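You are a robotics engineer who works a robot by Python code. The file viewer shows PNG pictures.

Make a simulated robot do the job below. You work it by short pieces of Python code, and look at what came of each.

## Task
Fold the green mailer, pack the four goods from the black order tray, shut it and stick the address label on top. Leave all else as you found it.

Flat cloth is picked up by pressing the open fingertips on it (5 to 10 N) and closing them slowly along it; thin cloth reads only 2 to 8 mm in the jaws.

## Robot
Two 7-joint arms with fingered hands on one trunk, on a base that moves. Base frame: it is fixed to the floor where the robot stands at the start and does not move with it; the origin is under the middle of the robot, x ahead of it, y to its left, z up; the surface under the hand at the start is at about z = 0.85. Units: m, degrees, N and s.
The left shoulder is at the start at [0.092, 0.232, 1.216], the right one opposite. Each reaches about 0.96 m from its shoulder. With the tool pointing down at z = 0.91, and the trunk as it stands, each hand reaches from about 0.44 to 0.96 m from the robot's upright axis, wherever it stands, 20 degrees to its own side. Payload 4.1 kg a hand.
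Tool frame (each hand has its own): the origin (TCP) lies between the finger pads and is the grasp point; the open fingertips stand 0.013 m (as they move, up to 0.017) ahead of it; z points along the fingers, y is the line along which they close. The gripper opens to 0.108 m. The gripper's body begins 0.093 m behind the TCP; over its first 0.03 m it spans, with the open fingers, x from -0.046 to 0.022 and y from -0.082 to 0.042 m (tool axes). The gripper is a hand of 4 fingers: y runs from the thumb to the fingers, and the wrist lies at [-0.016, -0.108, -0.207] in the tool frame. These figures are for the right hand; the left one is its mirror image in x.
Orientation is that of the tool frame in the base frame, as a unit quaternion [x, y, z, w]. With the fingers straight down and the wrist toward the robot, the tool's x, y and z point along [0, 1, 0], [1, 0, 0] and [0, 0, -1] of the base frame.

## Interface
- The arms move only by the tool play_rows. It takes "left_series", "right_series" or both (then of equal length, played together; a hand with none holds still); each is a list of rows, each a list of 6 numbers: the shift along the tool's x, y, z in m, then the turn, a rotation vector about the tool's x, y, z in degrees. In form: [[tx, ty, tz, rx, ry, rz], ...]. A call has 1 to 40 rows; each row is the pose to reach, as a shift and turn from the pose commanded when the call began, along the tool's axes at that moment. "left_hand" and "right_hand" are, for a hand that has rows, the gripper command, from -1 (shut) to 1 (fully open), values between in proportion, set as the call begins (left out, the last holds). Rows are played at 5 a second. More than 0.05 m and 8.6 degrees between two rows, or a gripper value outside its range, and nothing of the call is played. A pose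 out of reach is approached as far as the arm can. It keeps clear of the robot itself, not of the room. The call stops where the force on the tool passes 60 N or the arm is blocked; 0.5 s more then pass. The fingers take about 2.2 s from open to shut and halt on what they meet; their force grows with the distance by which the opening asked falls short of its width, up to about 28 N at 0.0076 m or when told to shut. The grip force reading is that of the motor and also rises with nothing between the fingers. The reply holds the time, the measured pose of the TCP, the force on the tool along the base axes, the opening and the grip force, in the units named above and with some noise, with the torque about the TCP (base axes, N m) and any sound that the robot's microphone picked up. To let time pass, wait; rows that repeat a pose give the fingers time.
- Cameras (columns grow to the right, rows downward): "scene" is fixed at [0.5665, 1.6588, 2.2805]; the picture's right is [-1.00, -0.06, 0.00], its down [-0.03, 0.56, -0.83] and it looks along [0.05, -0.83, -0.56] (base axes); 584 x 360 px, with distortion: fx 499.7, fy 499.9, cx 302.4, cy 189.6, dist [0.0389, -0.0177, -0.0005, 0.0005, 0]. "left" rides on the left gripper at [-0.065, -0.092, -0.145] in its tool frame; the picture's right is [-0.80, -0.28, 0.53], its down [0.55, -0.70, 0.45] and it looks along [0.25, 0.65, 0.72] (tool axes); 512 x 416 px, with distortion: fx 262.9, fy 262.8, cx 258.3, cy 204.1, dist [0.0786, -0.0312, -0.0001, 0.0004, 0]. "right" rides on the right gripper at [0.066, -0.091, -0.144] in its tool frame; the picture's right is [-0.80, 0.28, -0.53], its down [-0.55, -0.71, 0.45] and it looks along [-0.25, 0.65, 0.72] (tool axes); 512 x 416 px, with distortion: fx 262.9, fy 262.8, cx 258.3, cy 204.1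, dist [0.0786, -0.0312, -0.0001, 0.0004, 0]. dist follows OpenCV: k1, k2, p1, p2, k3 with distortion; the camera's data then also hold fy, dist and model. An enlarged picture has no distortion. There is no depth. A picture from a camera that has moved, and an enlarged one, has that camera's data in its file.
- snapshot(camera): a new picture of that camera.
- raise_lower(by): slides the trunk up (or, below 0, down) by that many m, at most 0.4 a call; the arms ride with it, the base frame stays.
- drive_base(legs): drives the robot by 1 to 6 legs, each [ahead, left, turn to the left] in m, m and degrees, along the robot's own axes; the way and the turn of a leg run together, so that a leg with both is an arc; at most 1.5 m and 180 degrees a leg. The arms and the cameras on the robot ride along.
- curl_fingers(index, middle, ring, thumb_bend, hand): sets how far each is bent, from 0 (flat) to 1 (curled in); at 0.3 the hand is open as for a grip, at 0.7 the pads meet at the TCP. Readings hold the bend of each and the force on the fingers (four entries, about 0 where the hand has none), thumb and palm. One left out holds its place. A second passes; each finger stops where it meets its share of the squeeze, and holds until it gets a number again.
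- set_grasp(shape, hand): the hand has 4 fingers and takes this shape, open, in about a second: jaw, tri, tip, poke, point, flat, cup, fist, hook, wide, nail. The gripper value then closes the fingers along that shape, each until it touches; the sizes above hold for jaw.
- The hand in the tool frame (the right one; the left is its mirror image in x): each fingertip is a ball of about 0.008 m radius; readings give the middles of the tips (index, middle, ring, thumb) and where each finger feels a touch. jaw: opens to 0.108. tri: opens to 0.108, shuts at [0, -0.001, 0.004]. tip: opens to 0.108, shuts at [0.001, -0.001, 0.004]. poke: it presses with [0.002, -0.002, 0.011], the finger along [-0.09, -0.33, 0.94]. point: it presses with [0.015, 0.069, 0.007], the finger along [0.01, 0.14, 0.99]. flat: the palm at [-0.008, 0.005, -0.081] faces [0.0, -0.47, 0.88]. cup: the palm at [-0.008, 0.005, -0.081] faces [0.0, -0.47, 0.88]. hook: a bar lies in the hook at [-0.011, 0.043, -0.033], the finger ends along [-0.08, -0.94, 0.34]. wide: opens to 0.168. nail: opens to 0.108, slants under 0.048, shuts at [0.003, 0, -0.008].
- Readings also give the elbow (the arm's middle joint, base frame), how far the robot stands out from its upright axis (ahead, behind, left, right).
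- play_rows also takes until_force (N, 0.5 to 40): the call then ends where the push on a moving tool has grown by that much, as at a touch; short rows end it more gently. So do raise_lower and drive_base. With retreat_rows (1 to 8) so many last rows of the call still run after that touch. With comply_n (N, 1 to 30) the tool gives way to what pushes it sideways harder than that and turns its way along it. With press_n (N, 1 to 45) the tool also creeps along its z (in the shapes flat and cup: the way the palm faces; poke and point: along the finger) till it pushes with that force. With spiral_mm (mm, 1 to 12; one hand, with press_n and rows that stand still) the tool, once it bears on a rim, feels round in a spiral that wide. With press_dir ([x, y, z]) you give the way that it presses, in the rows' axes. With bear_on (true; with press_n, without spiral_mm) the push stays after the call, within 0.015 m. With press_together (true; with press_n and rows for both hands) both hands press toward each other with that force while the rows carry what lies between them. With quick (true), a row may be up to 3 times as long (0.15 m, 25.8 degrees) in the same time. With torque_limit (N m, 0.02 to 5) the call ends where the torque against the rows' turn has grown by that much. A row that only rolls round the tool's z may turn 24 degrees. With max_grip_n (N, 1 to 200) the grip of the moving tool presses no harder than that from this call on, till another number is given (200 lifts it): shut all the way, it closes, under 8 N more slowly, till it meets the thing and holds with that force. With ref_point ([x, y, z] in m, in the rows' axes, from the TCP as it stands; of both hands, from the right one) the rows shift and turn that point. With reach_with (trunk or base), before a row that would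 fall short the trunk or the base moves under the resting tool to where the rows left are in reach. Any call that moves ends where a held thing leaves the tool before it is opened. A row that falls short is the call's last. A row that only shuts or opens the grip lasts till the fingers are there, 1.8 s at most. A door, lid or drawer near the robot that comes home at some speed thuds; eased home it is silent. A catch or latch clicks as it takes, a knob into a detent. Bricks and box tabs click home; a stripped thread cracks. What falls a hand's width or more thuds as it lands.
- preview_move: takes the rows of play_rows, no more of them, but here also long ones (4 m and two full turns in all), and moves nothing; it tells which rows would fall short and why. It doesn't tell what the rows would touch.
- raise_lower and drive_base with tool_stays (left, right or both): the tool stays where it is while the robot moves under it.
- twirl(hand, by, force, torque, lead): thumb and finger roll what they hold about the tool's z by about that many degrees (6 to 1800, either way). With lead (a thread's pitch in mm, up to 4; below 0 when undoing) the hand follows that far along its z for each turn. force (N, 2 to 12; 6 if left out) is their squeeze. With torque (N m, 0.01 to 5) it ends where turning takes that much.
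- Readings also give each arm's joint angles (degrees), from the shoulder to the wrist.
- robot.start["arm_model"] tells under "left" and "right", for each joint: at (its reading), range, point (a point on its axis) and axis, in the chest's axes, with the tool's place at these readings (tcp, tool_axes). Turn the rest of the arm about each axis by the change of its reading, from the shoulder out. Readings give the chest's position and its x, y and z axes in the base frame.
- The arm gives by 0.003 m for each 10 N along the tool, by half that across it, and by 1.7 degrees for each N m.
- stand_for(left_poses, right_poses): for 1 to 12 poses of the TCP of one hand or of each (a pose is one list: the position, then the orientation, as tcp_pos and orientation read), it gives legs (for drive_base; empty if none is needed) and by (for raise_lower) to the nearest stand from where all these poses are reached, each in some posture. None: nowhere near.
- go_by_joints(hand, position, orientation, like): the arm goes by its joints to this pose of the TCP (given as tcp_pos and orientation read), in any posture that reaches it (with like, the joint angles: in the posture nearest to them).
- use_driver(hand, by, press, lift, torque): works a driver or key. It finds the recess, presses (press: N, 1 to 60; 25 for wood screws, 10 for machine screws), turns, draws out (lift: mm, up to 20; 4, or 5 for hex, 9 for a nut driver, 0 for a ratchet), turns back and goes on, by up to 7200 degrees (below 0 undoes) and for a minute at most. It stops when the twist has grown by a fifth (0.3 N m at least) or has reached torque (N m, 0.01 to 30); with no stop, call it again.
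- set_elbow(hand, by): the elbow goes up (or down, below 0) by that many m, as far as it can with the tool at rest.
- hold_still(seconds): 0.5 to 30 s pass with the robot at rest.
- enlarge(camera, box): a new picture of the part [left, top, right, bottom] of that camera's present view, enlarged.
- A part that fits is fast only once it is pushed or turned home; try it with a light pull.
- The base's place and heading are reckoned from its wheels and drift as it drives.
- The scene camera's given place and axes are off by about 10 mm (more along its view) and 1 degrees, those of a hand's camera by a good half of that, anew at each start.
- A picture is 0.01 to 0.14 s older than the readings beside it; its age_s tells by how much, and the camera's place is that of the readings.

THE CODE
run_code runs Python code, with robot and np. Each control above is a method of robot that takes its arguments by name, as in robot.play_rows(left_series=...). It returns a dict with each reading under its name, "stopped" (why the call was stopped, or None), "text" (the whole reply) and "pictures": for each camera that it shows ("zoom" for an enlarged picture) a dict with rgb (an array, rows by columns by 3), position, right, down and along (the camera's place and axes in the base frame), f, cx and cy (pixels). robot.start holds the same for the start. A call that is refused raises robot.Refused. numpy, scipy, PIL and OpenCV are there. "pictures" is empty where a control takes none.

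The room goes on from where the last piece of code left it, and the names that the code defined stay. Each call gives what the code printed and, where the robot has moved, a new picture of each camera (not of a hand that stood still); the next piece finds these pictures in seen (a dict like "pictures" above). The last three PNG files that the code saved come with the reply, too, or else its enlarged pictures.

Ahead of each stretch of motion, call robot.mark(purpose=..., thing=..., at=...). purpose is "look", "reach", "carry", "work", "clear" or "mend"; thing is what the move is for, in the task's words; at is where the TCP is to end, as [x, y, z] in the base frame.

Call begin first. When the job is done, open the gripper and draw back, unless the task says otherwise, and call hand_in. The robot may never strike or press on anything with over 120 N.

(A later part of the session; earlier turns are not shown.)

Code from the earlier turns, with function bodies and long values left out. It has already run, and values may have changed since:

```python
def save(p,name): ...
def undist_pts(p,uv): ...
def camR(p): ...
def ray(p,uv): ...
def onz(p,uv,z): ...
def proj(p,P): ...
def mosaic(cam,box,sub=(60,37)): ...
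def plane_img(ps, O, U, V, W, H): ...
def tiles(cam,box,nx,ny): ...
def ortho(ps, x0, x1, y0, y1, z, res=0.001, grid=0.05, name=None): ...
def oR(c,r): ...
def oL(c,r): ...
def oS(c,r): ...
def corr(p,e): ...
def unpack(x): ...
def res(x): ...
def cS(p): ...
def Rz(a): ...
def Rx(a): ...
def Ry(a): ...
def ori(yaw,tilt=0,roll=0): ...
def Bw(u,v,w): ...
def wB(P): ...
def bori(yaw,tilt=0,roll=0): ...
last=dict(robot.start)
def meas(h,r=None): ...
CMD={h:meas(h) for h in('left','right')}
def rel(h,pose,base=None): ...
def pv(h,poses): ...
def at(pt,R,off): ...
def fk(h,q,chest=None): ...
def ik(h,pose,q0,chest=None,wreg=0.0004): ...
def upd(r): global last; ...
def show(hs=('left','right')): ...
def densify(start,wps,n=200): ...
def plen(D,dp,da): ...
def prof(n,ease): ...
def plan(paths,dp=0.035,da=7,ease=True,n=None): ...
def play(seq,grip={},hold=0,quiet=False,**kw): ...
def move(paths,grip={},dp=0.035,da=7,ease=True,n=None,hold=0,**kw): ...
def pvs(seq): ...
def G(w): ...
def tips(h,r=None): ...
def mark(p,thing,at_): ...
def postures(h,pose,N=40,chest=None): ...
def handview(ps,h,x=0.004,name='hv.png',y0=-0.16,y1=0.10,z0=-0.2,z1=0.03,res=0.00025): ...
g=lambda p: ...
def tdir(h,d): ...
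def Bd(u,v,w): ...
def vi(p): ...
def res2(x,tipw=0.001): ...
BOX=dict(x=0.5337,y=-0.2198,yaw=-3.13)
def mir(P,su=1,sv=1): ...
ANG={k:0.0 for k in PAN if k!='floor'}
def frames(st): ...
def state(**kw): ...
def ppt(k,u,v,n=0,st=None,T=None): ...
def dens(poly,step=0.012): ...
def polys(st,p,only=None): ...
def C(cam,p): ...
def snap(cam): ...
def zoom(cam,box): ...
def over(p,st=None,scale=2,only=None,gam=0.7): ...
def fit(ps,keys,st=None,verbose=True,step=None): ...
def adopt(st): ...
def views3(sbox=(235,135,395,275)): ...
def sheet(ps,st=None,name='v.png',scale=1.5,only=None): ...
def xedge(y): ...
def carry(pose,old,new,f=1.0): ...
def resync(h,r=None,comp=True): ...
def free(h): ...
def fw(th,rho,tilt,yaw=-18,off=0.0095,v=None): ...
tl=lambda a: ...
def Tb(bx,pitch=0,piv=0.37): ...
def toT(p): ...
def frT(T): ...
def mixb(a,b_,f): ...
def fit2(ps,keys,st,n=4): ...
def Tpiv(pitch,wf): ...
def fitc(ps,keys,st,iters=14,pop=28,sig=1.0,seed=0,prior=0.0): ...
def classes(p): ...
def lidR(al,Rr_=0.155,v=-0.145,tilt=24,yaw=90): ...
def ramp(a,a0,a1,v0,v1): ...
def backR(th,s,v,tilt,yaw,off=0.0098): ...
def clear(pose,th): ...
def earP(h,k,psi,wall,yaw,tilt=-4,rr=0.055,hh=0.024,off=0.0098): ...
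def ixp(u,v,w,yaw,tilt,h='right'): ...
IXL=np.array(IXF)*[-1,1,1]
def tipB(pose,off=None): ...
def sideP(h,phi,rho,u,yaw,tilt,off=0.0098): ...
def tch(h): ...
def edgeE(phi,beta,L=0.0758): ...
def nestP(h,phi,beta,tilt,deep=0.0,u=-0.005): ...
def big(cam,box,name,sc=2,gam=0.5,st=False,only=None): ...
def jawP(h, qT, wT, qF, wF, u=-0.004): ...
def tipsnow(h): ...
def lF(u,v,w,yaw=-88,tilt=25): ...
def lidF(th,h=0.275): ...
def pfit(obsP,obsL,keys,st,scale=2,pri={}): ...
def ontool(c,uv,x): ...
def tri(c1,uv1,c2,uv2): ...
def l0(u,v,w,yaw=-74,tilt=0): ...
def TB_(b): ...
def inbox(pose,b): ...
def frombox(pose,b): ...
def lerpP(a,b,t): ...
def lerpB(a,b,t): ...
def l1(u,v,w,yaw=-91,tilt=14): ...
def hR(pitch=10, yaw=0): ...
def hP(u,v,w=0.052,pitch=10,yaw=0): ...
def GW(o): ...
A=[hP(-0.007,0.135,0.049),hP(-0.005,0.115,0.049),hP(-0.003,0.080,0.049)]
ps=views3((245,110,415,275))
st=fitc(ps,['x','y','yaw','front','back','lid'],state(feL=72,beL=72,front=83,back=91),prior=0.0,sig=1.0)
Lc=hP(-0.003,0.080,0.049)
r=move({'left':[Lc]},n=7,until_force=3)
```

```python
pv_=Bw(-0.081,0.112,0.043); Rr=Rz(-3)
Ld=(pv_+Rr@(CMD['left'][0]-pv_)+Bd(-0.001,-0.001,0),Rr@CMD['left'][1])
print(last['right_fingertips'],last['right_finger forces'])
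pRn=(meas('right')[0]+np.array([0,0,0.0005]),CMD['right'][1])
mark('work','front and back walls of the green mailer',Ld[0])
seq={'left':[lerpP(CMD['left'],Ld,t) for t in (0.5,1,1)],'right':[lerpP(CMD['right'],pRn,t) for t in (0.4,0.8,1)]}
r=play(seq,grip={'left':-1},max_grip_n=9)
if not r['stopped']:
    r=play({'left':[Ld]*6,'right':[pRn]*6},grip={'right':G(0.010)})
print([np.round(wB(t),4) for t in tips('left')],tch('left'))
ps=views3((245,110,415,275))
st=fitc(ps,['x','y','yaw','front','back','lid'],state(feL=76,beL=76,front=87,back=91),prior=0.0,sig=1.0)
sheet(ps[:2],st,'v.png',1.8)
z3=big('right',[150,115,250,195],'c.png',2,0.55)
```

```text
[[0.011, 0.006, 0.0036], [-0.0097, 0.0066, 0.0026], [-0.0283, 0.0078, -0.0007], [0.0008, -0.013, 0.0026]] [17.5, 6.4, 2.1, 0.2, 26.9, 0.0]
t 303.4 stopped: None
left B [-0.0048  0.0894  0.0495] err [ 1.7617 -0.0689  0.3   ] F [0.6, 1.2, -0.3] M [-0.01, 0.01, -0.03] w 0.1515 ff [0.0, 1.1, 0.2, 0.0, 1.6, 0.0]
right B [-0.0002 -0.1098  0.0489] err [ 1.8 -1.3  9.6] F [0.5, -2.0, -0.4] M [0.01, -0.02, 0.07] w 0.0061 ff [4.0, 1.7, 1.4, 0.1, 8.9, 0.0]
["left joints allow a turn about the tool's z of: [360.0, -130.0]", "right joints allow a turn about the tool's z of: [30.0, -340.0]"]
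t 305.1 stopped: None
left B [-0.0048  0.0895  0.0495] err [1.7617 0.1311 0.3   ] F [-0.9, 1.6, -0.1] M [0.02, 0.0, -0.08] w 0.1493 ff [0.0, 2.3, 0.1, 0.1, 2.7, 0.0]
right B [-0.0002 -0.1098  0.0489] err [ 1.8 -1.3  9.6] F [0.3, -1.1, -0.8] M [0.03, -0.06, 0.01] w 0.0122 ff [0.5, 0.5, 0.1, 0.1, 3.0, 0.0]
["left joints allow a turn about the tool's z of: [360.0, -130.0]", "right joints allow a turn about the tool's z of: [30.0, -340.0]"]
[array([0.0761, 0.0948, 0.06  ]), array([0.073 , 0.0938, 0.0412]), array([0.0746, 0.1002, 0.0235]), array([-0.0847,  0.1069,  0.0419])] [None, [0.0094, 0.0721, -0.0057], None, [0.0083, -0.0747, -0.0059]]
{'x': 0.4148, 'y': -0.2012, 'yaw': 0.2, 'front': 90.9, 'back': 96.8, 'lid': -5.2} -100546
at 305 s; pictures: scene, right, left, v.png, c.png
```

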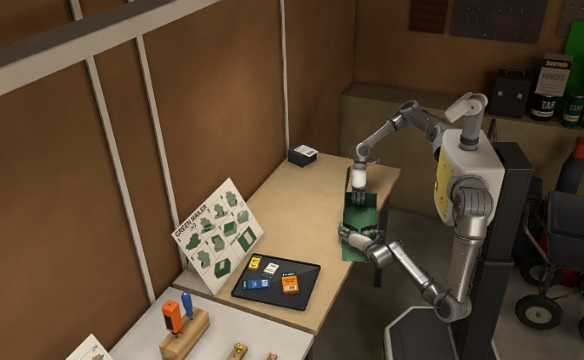

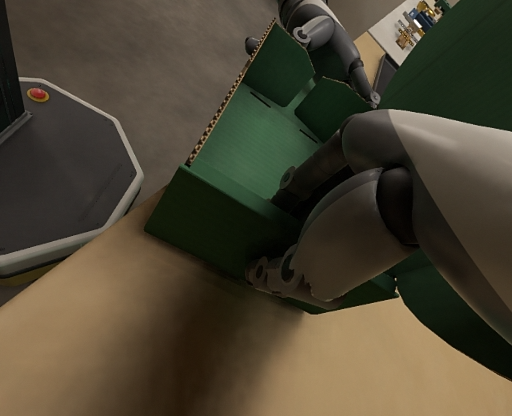

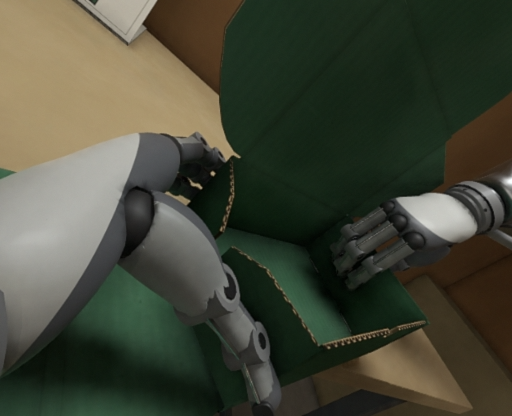

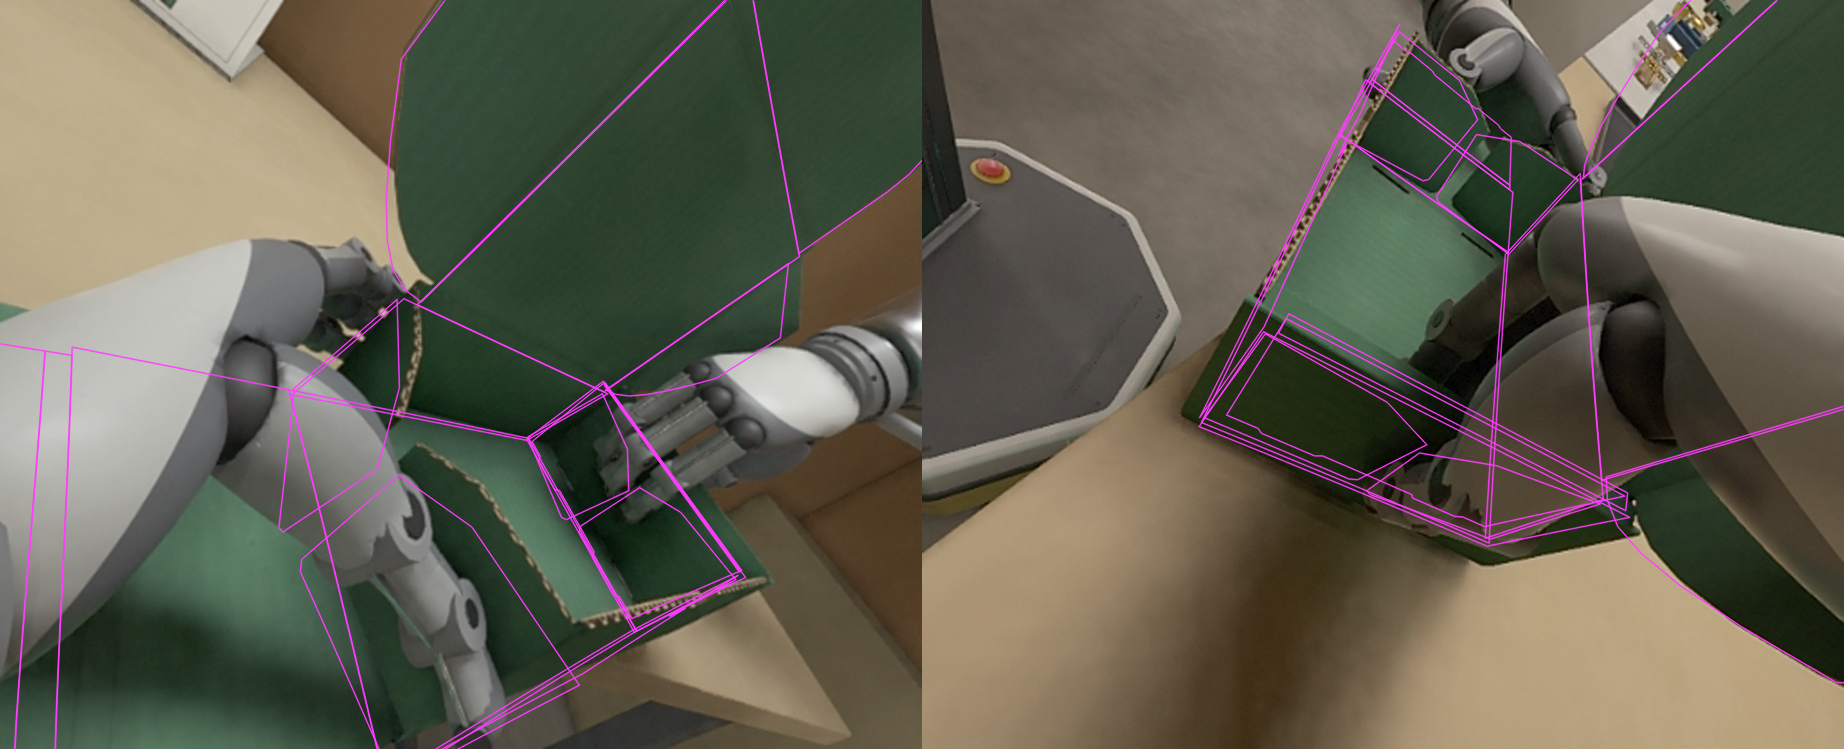

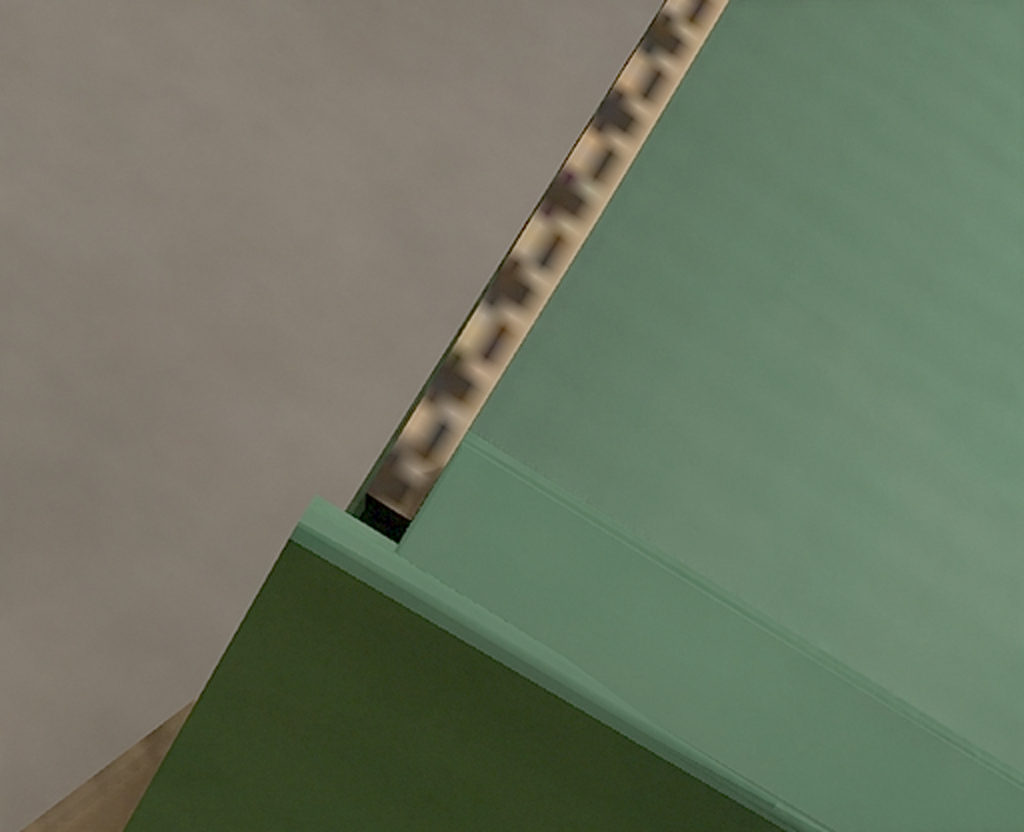

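```python
resync('right',comp=False)
st=fitc(ps,['x','y','yaw','front','back','lid','pitch','roll','dz'],state(x=0.414,y=-0.206,yaw=-4,feL=78,beL=78,front=91,back=91,lid=1),prior=1.0,sig=0.8)
sheet(ps[:2],st,'v.png',1.8)
pl=ps[0]
for i,uu in enumerate((0.0393,-0.0393)):
    c=proj(pl,ppt('floor',uu,-0.104,0.003,st))[0]; print(c)
    big('left',[c[0]-28,c[1]-23,c[0]+28,c[1]+23],'ab'[i]+'.png',2,0.4)
```

```text
{'x': 0.4155, 'y': -0.209, 'yaw': -3.4, 'front': 95.5, 'back': 91.7, 'lid': -0.2, 'pitch': -0.0, 'roll': -1.6, 'dz': 0.0078} -103522
[314.0415 263.2568]
[345.3554 319.7797]
at 305 s; pictures: v.png, a.png, b.png
```

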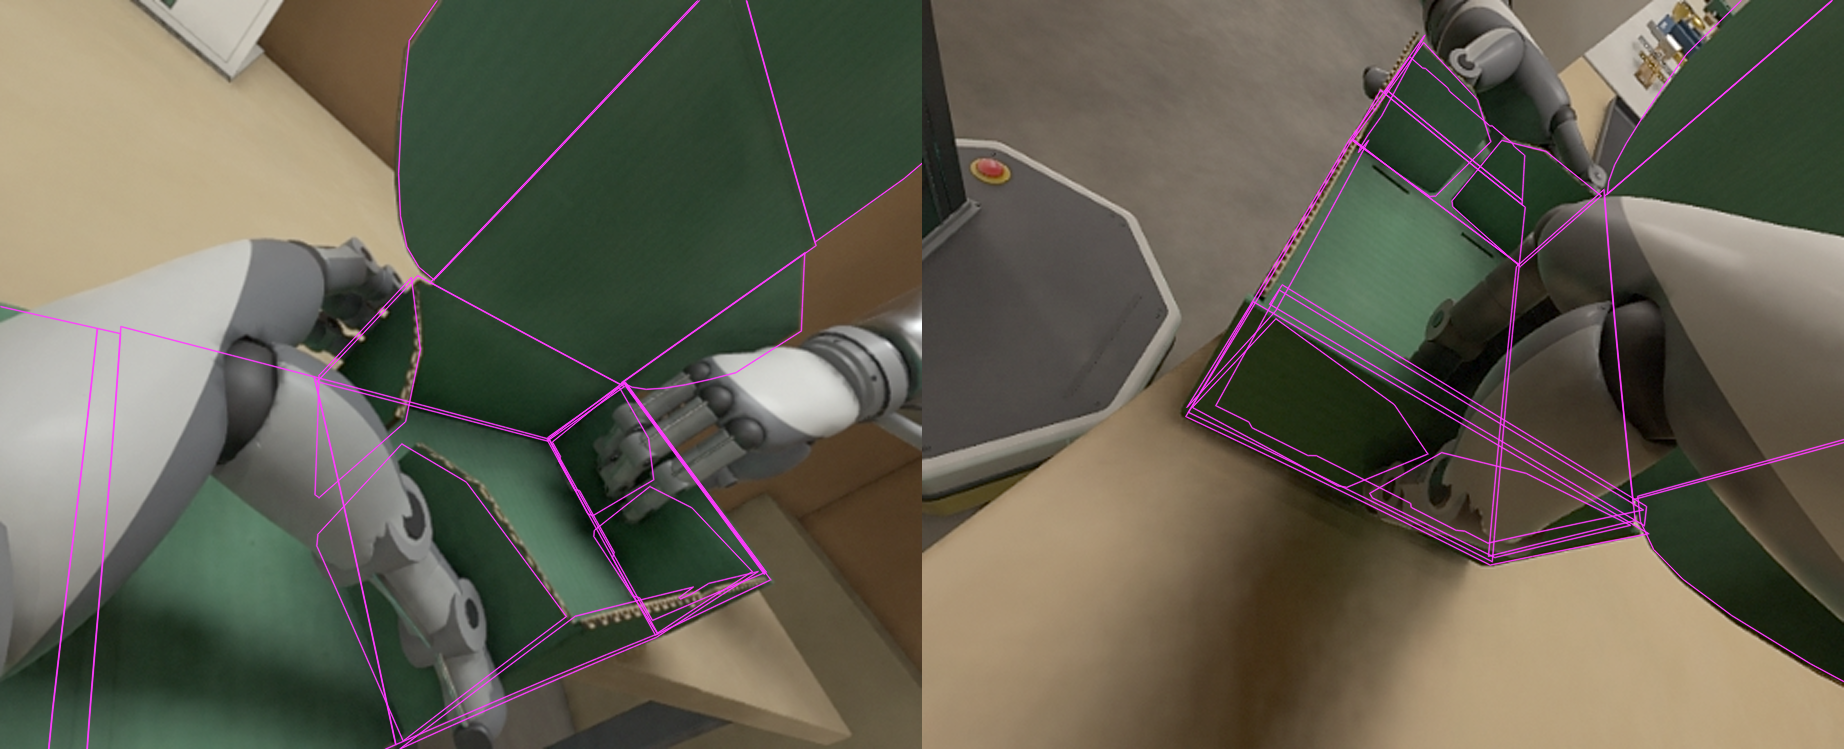

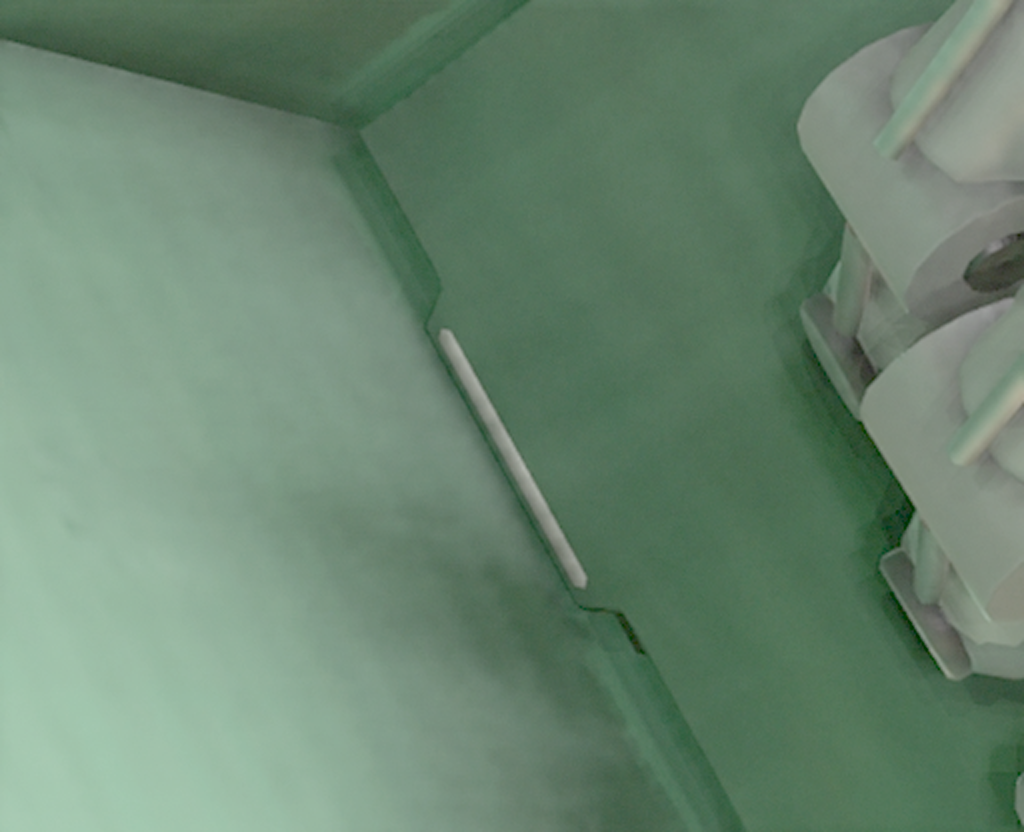

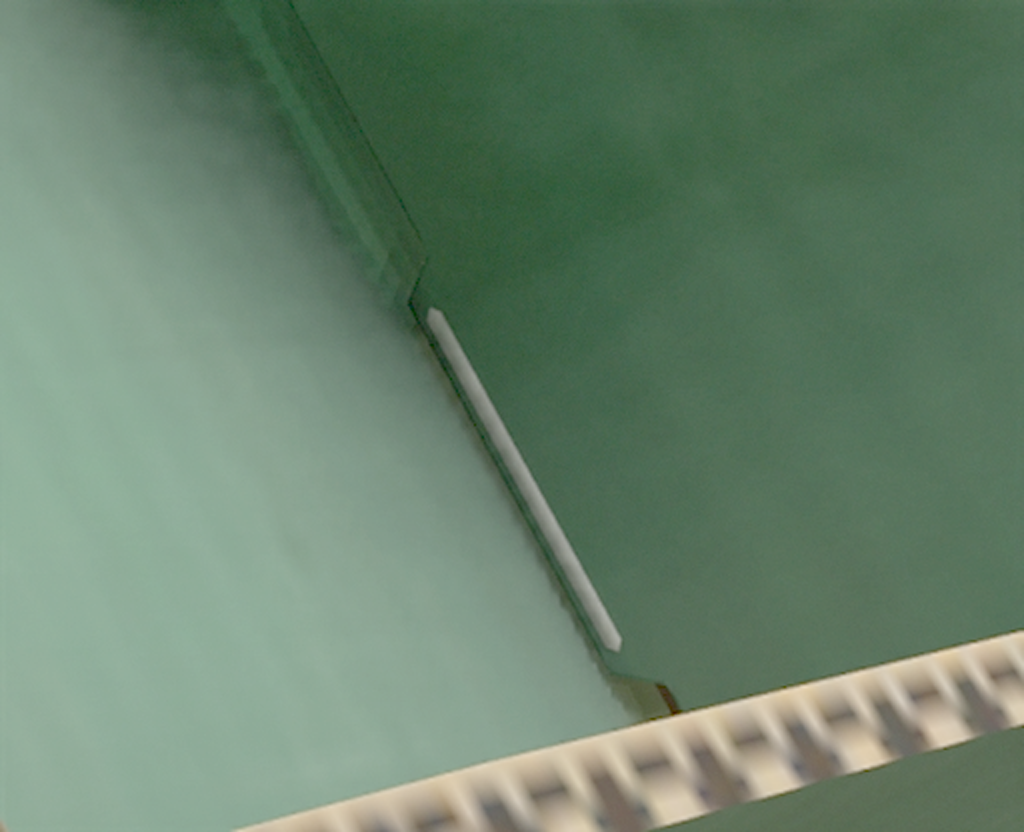

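```python
p_,R_=CMD['right']
dn=[(p_+np.array([0,0,-d]),R_) for d in (0.001,0.003,0.006,0.010,0.014,0.018,0.022,0.026,0.029)]
mark('work','right inner wall of the green mailer',p_+np.array([0,0,-0.011]))
r=play({'right':dn},grip={'right':-1},hold=2,max_grip_n=200)
print([k for k in r if not k.startswith(('left_','right_'))])
print(r['right_fingertips'],r['right_touch']); show(['left'])
ps=views3((245,110,415,275)); pl=ps[0]
st=fitc(ps,['x','y','yaw','front','back','lid','pitch','roll','dz'],state(x=0.4155,y=-0.207,yaw=-3.4,feL=78,beL=78,front=92,back=91.5,lid=0),prior=1.0,sig=0.8)
for i,uu in enumerate((0.0393,-0.0393)):
    c=proj(pl,ppt('floor',uu,-0.104,0.003,st))[0]; print(c)
    big('left',[c[0]-28,c[1]-23,c[0]+28,c[1]+23],'ab'[i]+'.png',2,0.4)
z2=big('right',[350,245,430,310],'c.png',2,0.55)
```

```text
t 307.8 stopped: None
right B [ 0.0003 -0.1091  0.0346] err [ 0.6  0.7 14.7] F [-3.1, -7.7, 33.6] M [-0.2, -0.02, 0.15] w 0.006 ff [14.4, 7.3, 3.0, 0.0, 32.7, 0.0]
["right joints allow a turn about the tool's z of: [30.0, -350.0]"]
['stopped', 'text', 'time', "right joints allow a turn about the tool's z of", 'trunk travel left (down, up)', 'robot x, y, heading', 'stands out', 'chest position', 'chest axes', 'pictures']
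[[0.007, 0.0031, 0.0019], [-0.0103, 0.0051, 0.0015], [-0.028, 0.0062, -0.0008], [-0.0002, -0.0151, 0.0031]] [[0.0066, -0.0016, 0.0019], [-0.0116, -0.0004, 0.0001], [-0.0276, 0.002, -0.0007], [0.0002, -0.0103, 0.0033]]
left B [-0.0062  0.0915  0.0508] err [0.5617 2.2311 1.6   ] F [0.3, 3.4, 1.6] M [0.02, -0.01, -0.17] w 0.1492 ff [0.1, 1.8, 0.0, 0.1, 3.5, 0.1]
{'x': 0.4163, 'y': -0.204, 'yaw': -3.3, 'front': 94.8, 'back': 92.9, 'lid': -2.0, 'pitch': -0.3, 'roll': 0.5, 'dz': 0.0029} -96347
[308.1135 265.4819]
[338.2303 322.0238]
at 308 s; pictures: scene, right, a.png, b.png, c.png
```

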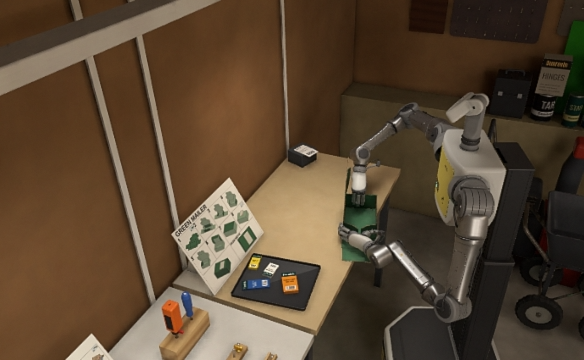

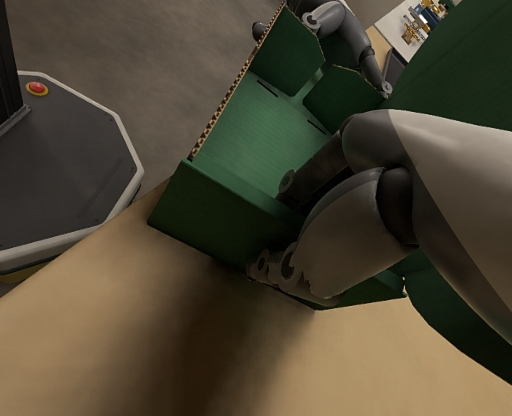

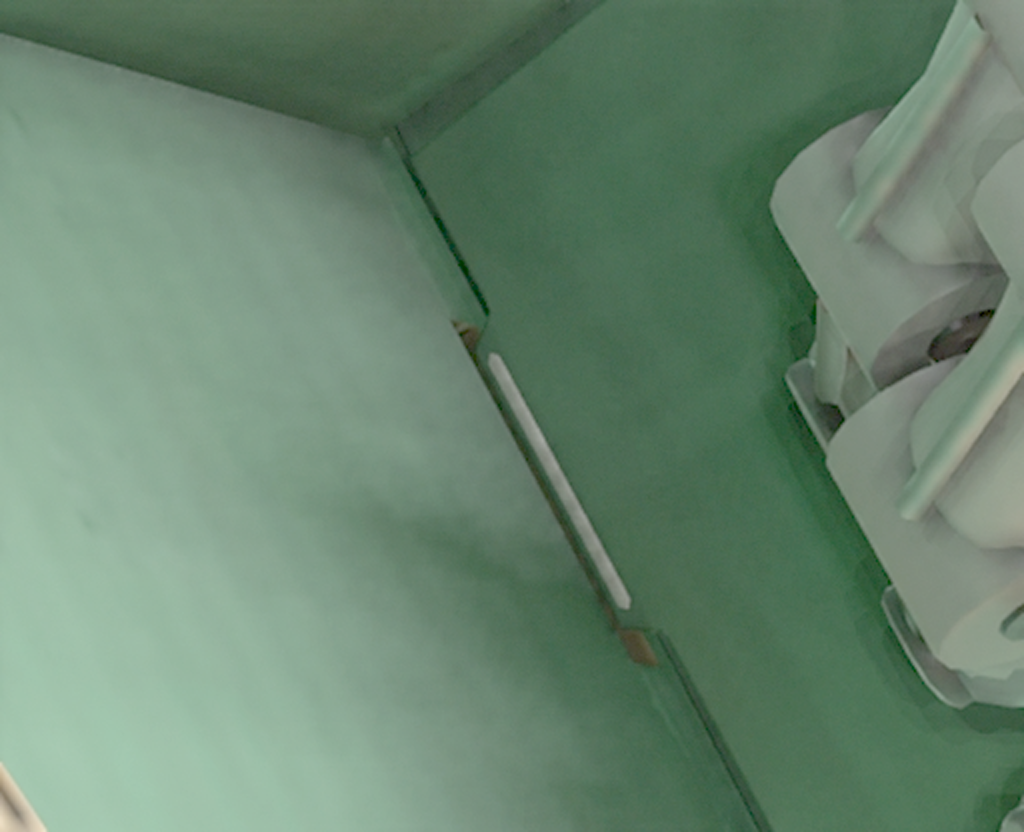

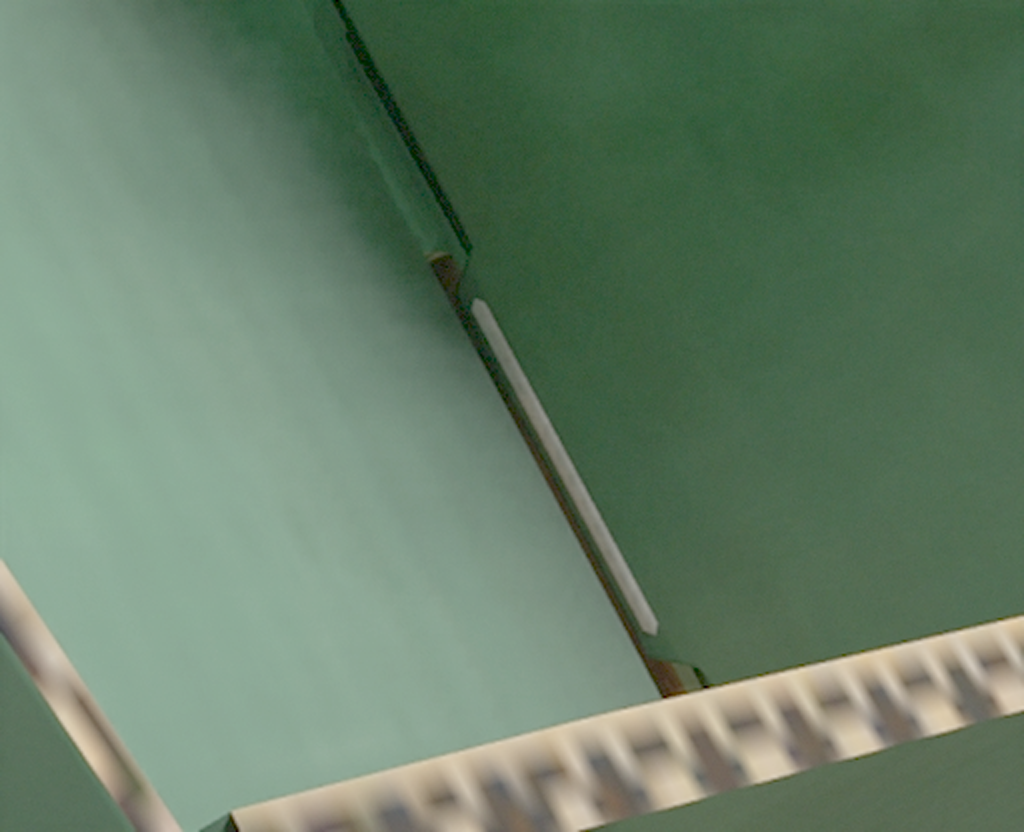

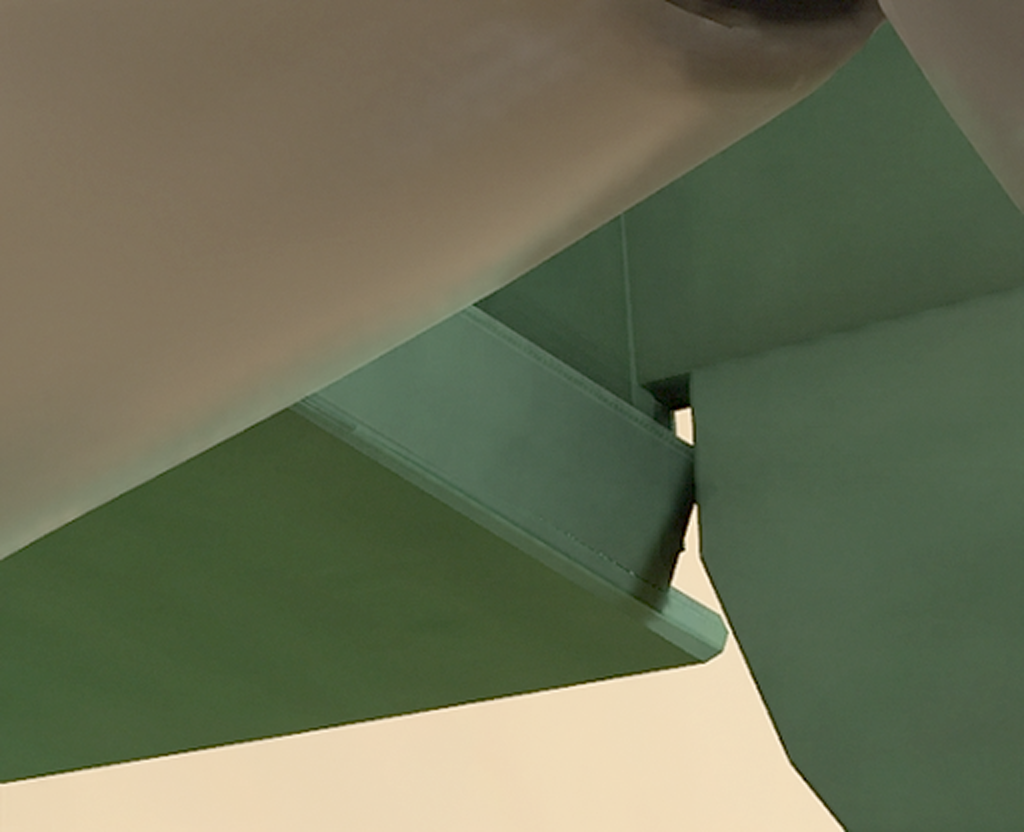

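```python
resync('left',comp=False)
BOX.update(yaw=-3.3,x=0.4163,y=-0.205)
pm,Rm=meas('right'); tt=[pm+Rm@np.array(t) for t in last['right_touch']]
print([np.round(wB(t),4) for t in tt])
dv=np.mean([wB(t)[1] for t in tt[:2]])-(-0.1055); d=Bd(0,dv,0); BOX['x']+=d[0]; BOX['y']+=d[1]; print(dv,BOX)
ANG.update(front=92,back=92,lid=0,feL=76,beL=76)
top=(Bw(-0.0325,-0.016,0.085),bori(-90,14))
W0=hP(-0.004,0.20,0.056,10,-6)
mid=(Bw(-0.03,0.12,0.125),lerpP(top,W0,0.25)[1]); mid2=(Bw(-0.025,0.215,0.10),lerpP(top,W0,0.7)[1])
out=(CMD['left'][0]+Bd(0,0.03,0),CMD['left'][1])
mark('clear','front and back walls of the green mailer',mid2[0])
s2=plan({'left':[out,W0,mid2]})['left']
r=play({'left':[CMD['left']]+s2},grip={'left':1},max_grip_n=200)
if r['stopped']:
    r=move({'left':[W0,mid2]})
if not r['stopped']:
    r=upd(robot.set_grasp(shape='flat',hand='left'))
    r=upd(robot.curl_fingers(middle=0.93,ring=0.93,hand='left')); free('left')
    print(r['left_fingertips'],r['left_bend'])
    mark('reach','top of the right wall of the green mailer',top[0])
    r=move({'left':[mid,top]})
show()
ps=views3((245,110,415,275))
st=fitc(ps,['x','y','yaw','front','back','lid'],state(),prior=1.0,sig=0.8)
sheet(ps[:2],st,'v.png',1.8)
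```

```text
[array([-0.0098, -0.1087,  0.0328]), array([ 0.0084, -0.1088,  0.0345]), array([ 0.0246, -0.1076,  0.0352]), array([-0.0041, -0.1179,  0.0318])]
-0.003283769797661776 {'x': np.float64(0.4161109729868384), 'y': np.float64(-0.20827832470513993), 'yaw': -3.3}
t 312.0 stopped: None
left B [-0.024   0.2113  0.0984] err [ 0.7713 -3.7043 -1.6   ] F [-0.2, 0.0, 0.4] M [-0.02, -0.01, 0.02] w 0.1651 ff [0.0, 0.0, 0.0, 0.0, 0.0, 0.0]
["left joints allow a turn about the tool's z of: [360.0, -130.0]"]
left book reset
[[-0.0131, 0.1035, -0.0261], [0.0112, 0.0545, 0.0113], [0.0341, 0.0487, 0.0054], [-0.0129, 0.0526, -0.03]] [0.0, 0.32, 0.38, 0.31]
t 317.3 stopped: None
left B [-0.0317 -0.0143  0.0882] err [0.8562 1.681  3.2   ] F [0.3, -0.1, 0.4] M [-0.03, 0.02, 0.0] w 0.0355 ff [0.0, 0.0, 0.1, 0.0, 0.1, 0.0]
["left joints allow a turn about the tool's z of: [80.0, -100.0]"]
left B [-0.0317 -0.0143  0.0882] err [0.8562 1.681  3.2   ] F [0.3, -0.1, 0.4] M [-0.03, 0.02, 0.0] w 0.0355 ff [0.0, 0.0, 0.1, 0.0, 0.1, 0.0]
right B [-0.0029 -0.104   0.0341] err [ 0.8  1.  14.2] F [-3.9, -5.2, 32.4] M [-0.21, 0.0, 0.07] w 0.0061 ff [15.0, 7.2, 3.1, 0.1, 31.9, 0.1]
{'x': 0.4164, 'y': -0.2042, 'yaw': -3.6, 'front': 96.1, 'back': 91.7, 'lid': 1.2} -59941
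at 317 s; pictures: scene, left, v.png
```

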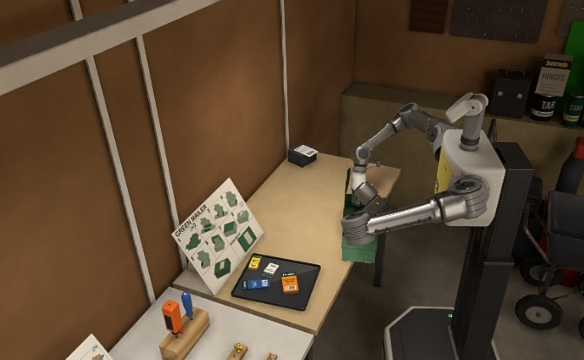

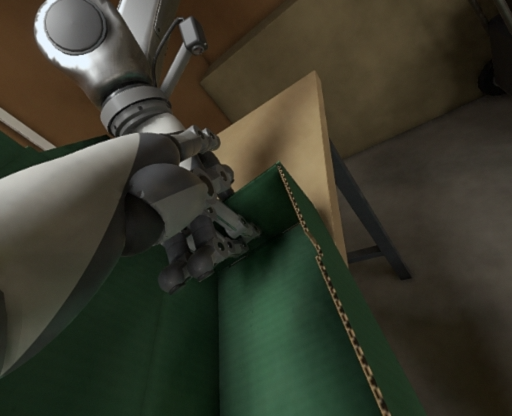

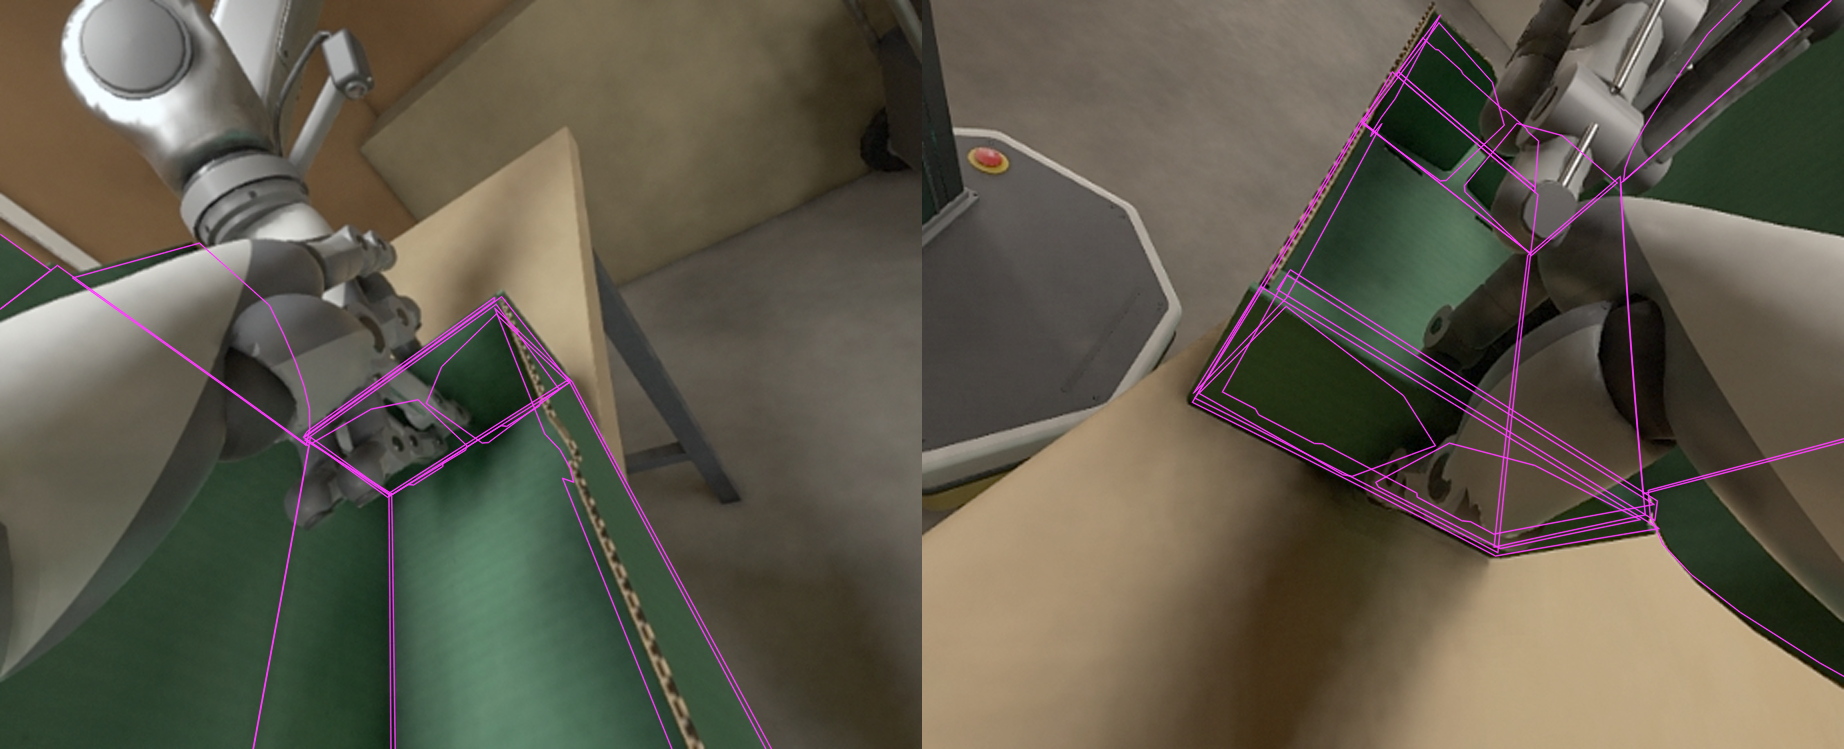

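```python
print(last['left_fingertips'],last['left_bend'],np.round(wB(tips('left')[0]),4))
free('left')
assert last['left_bend'][1]>0.85 and last['left_bend'][2]>0.85
def tp(v,w): return (Bw(-0.033,v,w),bori(-90,14))
path=[tp(-0.0165,0.068),tp(-0.0165,0.052),tp(-0.016,0.042),tp(-0.015,0.032),tp(-0.0135,0.022),tp(-0.012,0.012),tp(-0.011,0.003)]
mark('work','top of the right wall of the green mailer',tp(-0.01,-0.005)[0])
r=play({'left':path},hold=1)
print(np.round(wB(tips('left')[0]),4),tch('left')); show(['right'])
z1=big('right',[170,120,290,215],'a.png',2,0.55)
```

```text
[[-0.0131, 0.1035, -0.0261], [0.0104, -0.0163, -0.0431], [0.0263, -0.0189, -0.0503], [-0.0129, 0.0526, -0.03]] [0.0, 0.9, 0.91, 0.31] [-0.0443 -0.1083  0.1388]
left book reset
t 319.4 stopped: None
left B [-0.0327 -0.0134  0.0091] err [ 0.1675 -2.4395  6.1   ] F [0.4, -0.5, 14.2] M [-1.34, 0.3, 0.02] w 0.0495 ff [14.6, 0.0, 0.1, 0.0, 0.0, 0.0]
["left joints allow a turn about the tool's z of: [90.0, -90.0]", 'heard: click, click']
[-0.0442 -0.1111  0.0856] [[-0.0131, 0.1121, -0.0419], None, None, None]
right B [-0.0037 -0.1027  0.034 ] err [ 0.1  2.3 14.1] F [-1.4, -5.4, 29.2] M [-0.17, 0.03, 0.14] w 0.006 ff [14.9, 7.1, 3.3, 0.0, 31.6, 0.0]
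at 319 s; pictures: scene, left, a.png
```

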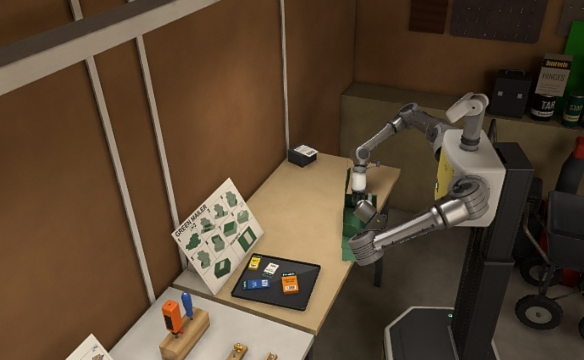

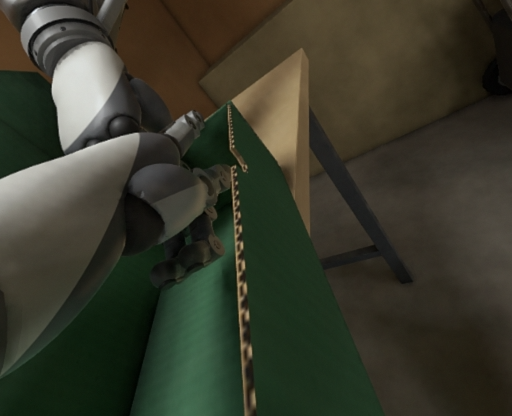

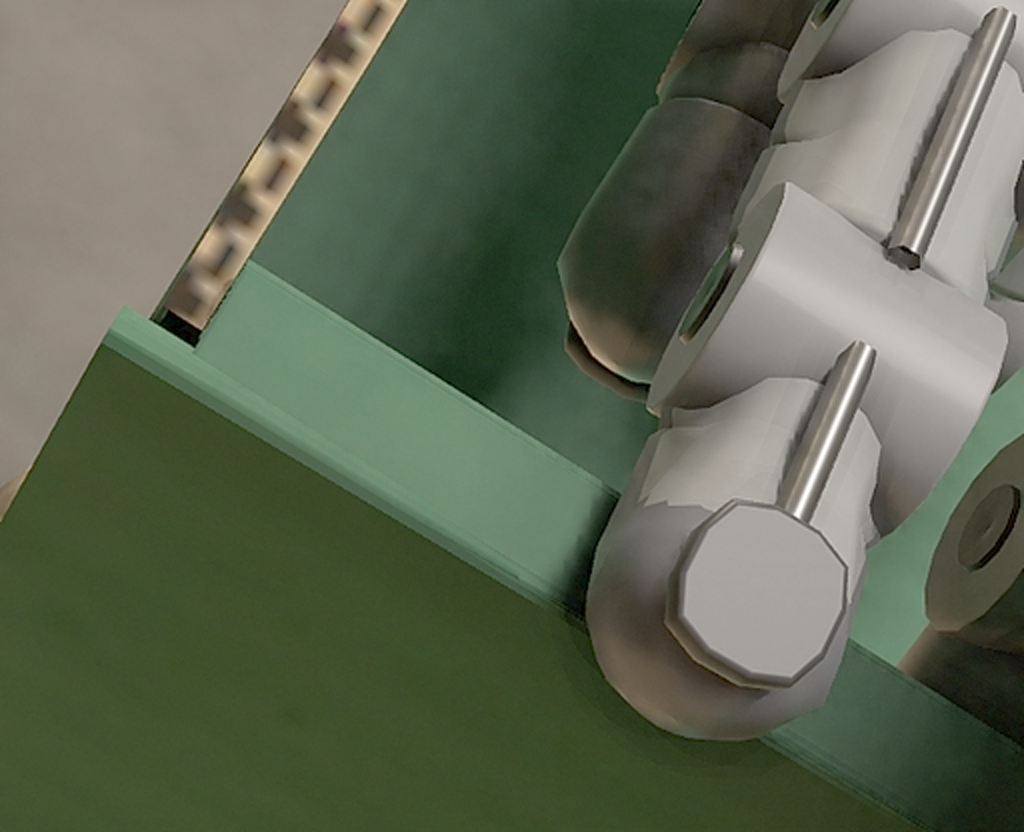

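```python
ANG.update(spR=90,inR=91,outR=90,front=91,back=91.5)
def lp(u,v,w,yaw,t): return ixp(u,v,w,yaw,t,'left')
pm,Rm=meas('left')
up=(pm+Bd(0,-0.004,0.035),CMD['left'][1]); up2=(pm+Bd(0,0.005,0.085),CMD['left'][1])
A1=lp(-0.05,0.06,0.15,-85,18); A2=lp(-0.075,0.20,0.125,-70,24); A3=lp(-0.105,0.262,0.05,-55,29); A4=lp(-0.102,0.265,-0.014,-52,29)
LIFT=[(3,.119,-0.055,50,29),(15,.121,-0.055,51,29),(30,.124,-0.052,54,29),(50,.13,-0.04,72,29),(70,.136,-0.02,86,38),(85,.146,-0.004,90,45)]
LP=[sideP('left',*a) for a in LIFT]
S0=lp(-0.055,0.232,-0.014,-50,29)
print([tipB(P,IXL).tolist() for P in [S0]+LP])
seq=plan({'left':[up,up2,A1,A2,A3,A4,S0]+LP})
print(len(seq['left']),pvs(seq))
for P in [A2,A3,A4,S0]+LP:
    f=lambda o: np.round((P[0]+P[1]@np.array(o)),3)
    print('tcp',np.round(wB(P[0]),3),'tip',f(IXL),'edge gap',round(xedge(f(IXL)[1])-f(IXL)[0],3),'wrist',f([0.016,-0.108,-0.207]),'cam',f([-0.065,-0.092,-0.145]))
```

```text
[[-0.055, 0.232, -0.014], [-0.055, 0.2323, -0.0022], [-0.055, 0.2324, 0.0232], [-0.052, 0.2253, 0.0549], [-0.04, 0.2041, 0.0946], [-0.02, 0.1687, 0.1258], [-0.004, 0.1355, 0.1459]]
28 ['every row is in reach']
tcp [-0.092  0.282  0.065] tip [ 0.353 -0.004  0.974] edge gap 0.075 wrist [0.303 0.259 1.059] cam [0.237 0.197 1.009]
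tcp [-0.139  0.333 -0.017] tip [0.326 0.059 0.9  ] edge gap 0.125 wrist [0.207 0.306 0.961] cam [0.161 0.226 0.914]
tcp [-0.14   0.334 -0.081] tip [0.33  0.062 0.835] edge gap 0.123 wrist [0.198 0.302 0.897] cam [0.156 0.22  0.85 ]
tcp [-0.095  0.299 -0.081] tip [0.375 0.027 0.836] edge gap 0.065 wrist [0.234 0.262 0.897] cam [0.196 0.178 0.85 ]
tcp [-0.095  0.3   -0.07 ] tip [0.375 0.027 0.847] edge gap 0.065 wrist [0.234 0.262 0.909] cam [0.196 0.179 0.862]
tcp [-0.094  0.301 -0.044] tip [0.375 0.027 0.873] edge gap 0.065 wrist [0.239 0.265 0.934] cam [0.198 0.182 0.888]
tcp [-0.088  0.295 -0.013] tip [0.377 0.02  0.904] edge gap 0.06 wrist [0.254 0.264 0.966] cam [0.209 0.183 0.919]
tcp [-0.052  0.282  0.027] tip [ 0.388 -0.002  0.944] edge gap 0.041 wrist [0.346 0.268 1.005] cam [0.279 0.205 0.959]
tcp [-0.012  0.236  0.047] tip [ 0.406 -0.039  0.975] edge gap 0.009 wrist [0.431 0.24  0.993] cam [0.35  0.189 0.954]
tcp [0.008 0.192 0.06 ] tip [ 0.42  -0.073  0.995] edge gap -0.017 wrist [0.464 0.204 0.979] cam [0.38  0.154 0.947]
at 319 s; pictures: scene
```

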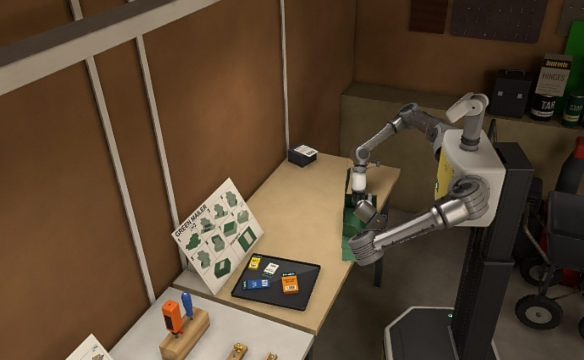

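```python
A1=lp(-0.046,0.06,0.15,-88,18); A2=lp(-0.046,0.24,0.13,-84,24); A3=lp(-0.044,0.305,0.05,-80,29); A4=lp(-0.042,0.305,-0.018,-78,29)
S0=lp(-0.032,0.254,-0.020,-78,29)
LIFT=[(3,.14,-0.032,78,29),(15,.14,-0.030,78,29),(30,.14,-0.026,80,29),(50,.141,-0.018,84,31),(70,.143,-0.010,88,38),(85,.146,-0.004,90,45)]
LP=[sideP('left',*a) for a in LIFT]
seq=plan({'left':[up,up2,A1,A2,A3,A4,S0]+LP}); print(len(seq['left']),pvs(seq))
box=[np.array([x,y,z]) for x in (-0.028,0.051) for y,z in ((0.06,-0.03),(0.03,0.0),(0.0,-0.02),(0.04,-0.09),(-0.08,-0.12))]
for P in [A3,A4,S0,LP[0],LP[1]]:
    Q=np.array([P[0]+P[1]@b for b in box]); print('min edge gap',np.round(min(xedge(q[1])-q[0] for q in Q),3),'top',np.round(Q[:,2].max(),3),'low',np.round(Q[:,2].min(),3))
mark('reach','left side wall of the green mailer',S0[0])
s1=[lerpP(CMD['left'],up,t) for t in (0.2,0.45,0.72,1.0)]
keep=CMD['left']; CMD['left']=up; s2=plan({'left':[up2,A1,A2,A3,A4,S0]})['left']; CMD['left']=keep
r=play({'left':s1+s2})
print(np.round(wB(tips('left')[0]),4),last['left_fingertips'],tch('left')); show(['right'])
ps=views3((245,110,415,275))
st=fitc(ps,['x','y','yaw','back','lid'],state(),prior=1.0,sig=0.8)
sheet(ps[:2],st,'v.png',1.8)
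```

```text
27 ['every row is in reach']
min edge gap 0.035 top 0.93 low 0.847
min edge gap 0.036 top 0.862 low 0.779
min edge gap 0.01 top 0.86 low 0.777
min edge gap 0.009 top 0.879 low 0.796
min edge gap 0.007 top 0.908 low 0.825
t 324.5 stopped: None
left B [-0.039   0.3315 -0.0905] err [-2.8968 -0.8698 -3.0988] F [0.2, -0.2, -0.1] M [0.02, 0.01, -0.01] w 0.0357 ff [0.0, 0.1, 0.0, 0.0, 0.0, 0.0]
["left joints allow a turn about the tool's z of: [240.0, -110.0]"]
[-0.0351  0.2534 -0.0158] [[-0.013, 0.1039, -0.0272], [0.0111, -0.0136, -0.049], [0.0273, -0.017, -0.0543], [-0.0129, 0.0526, -0.03]] None
right B [-0.0045 -0.1032  0.0315] err [-0.7  1.9 11.6] F [-2.6, -6.9, 27.2] M [-0.23, -0.04, 0.17] w 0.0074 ff [15.5, 7.4, 3.3, 0.1, 31.6, 0.1]
{'x': 0.4177, 'y': -0.2029, 'yaw': -3.4, 'back': 93.1, 'lid': -1.7} -33316
at 325 s; pictures: scene, left, v.png
```

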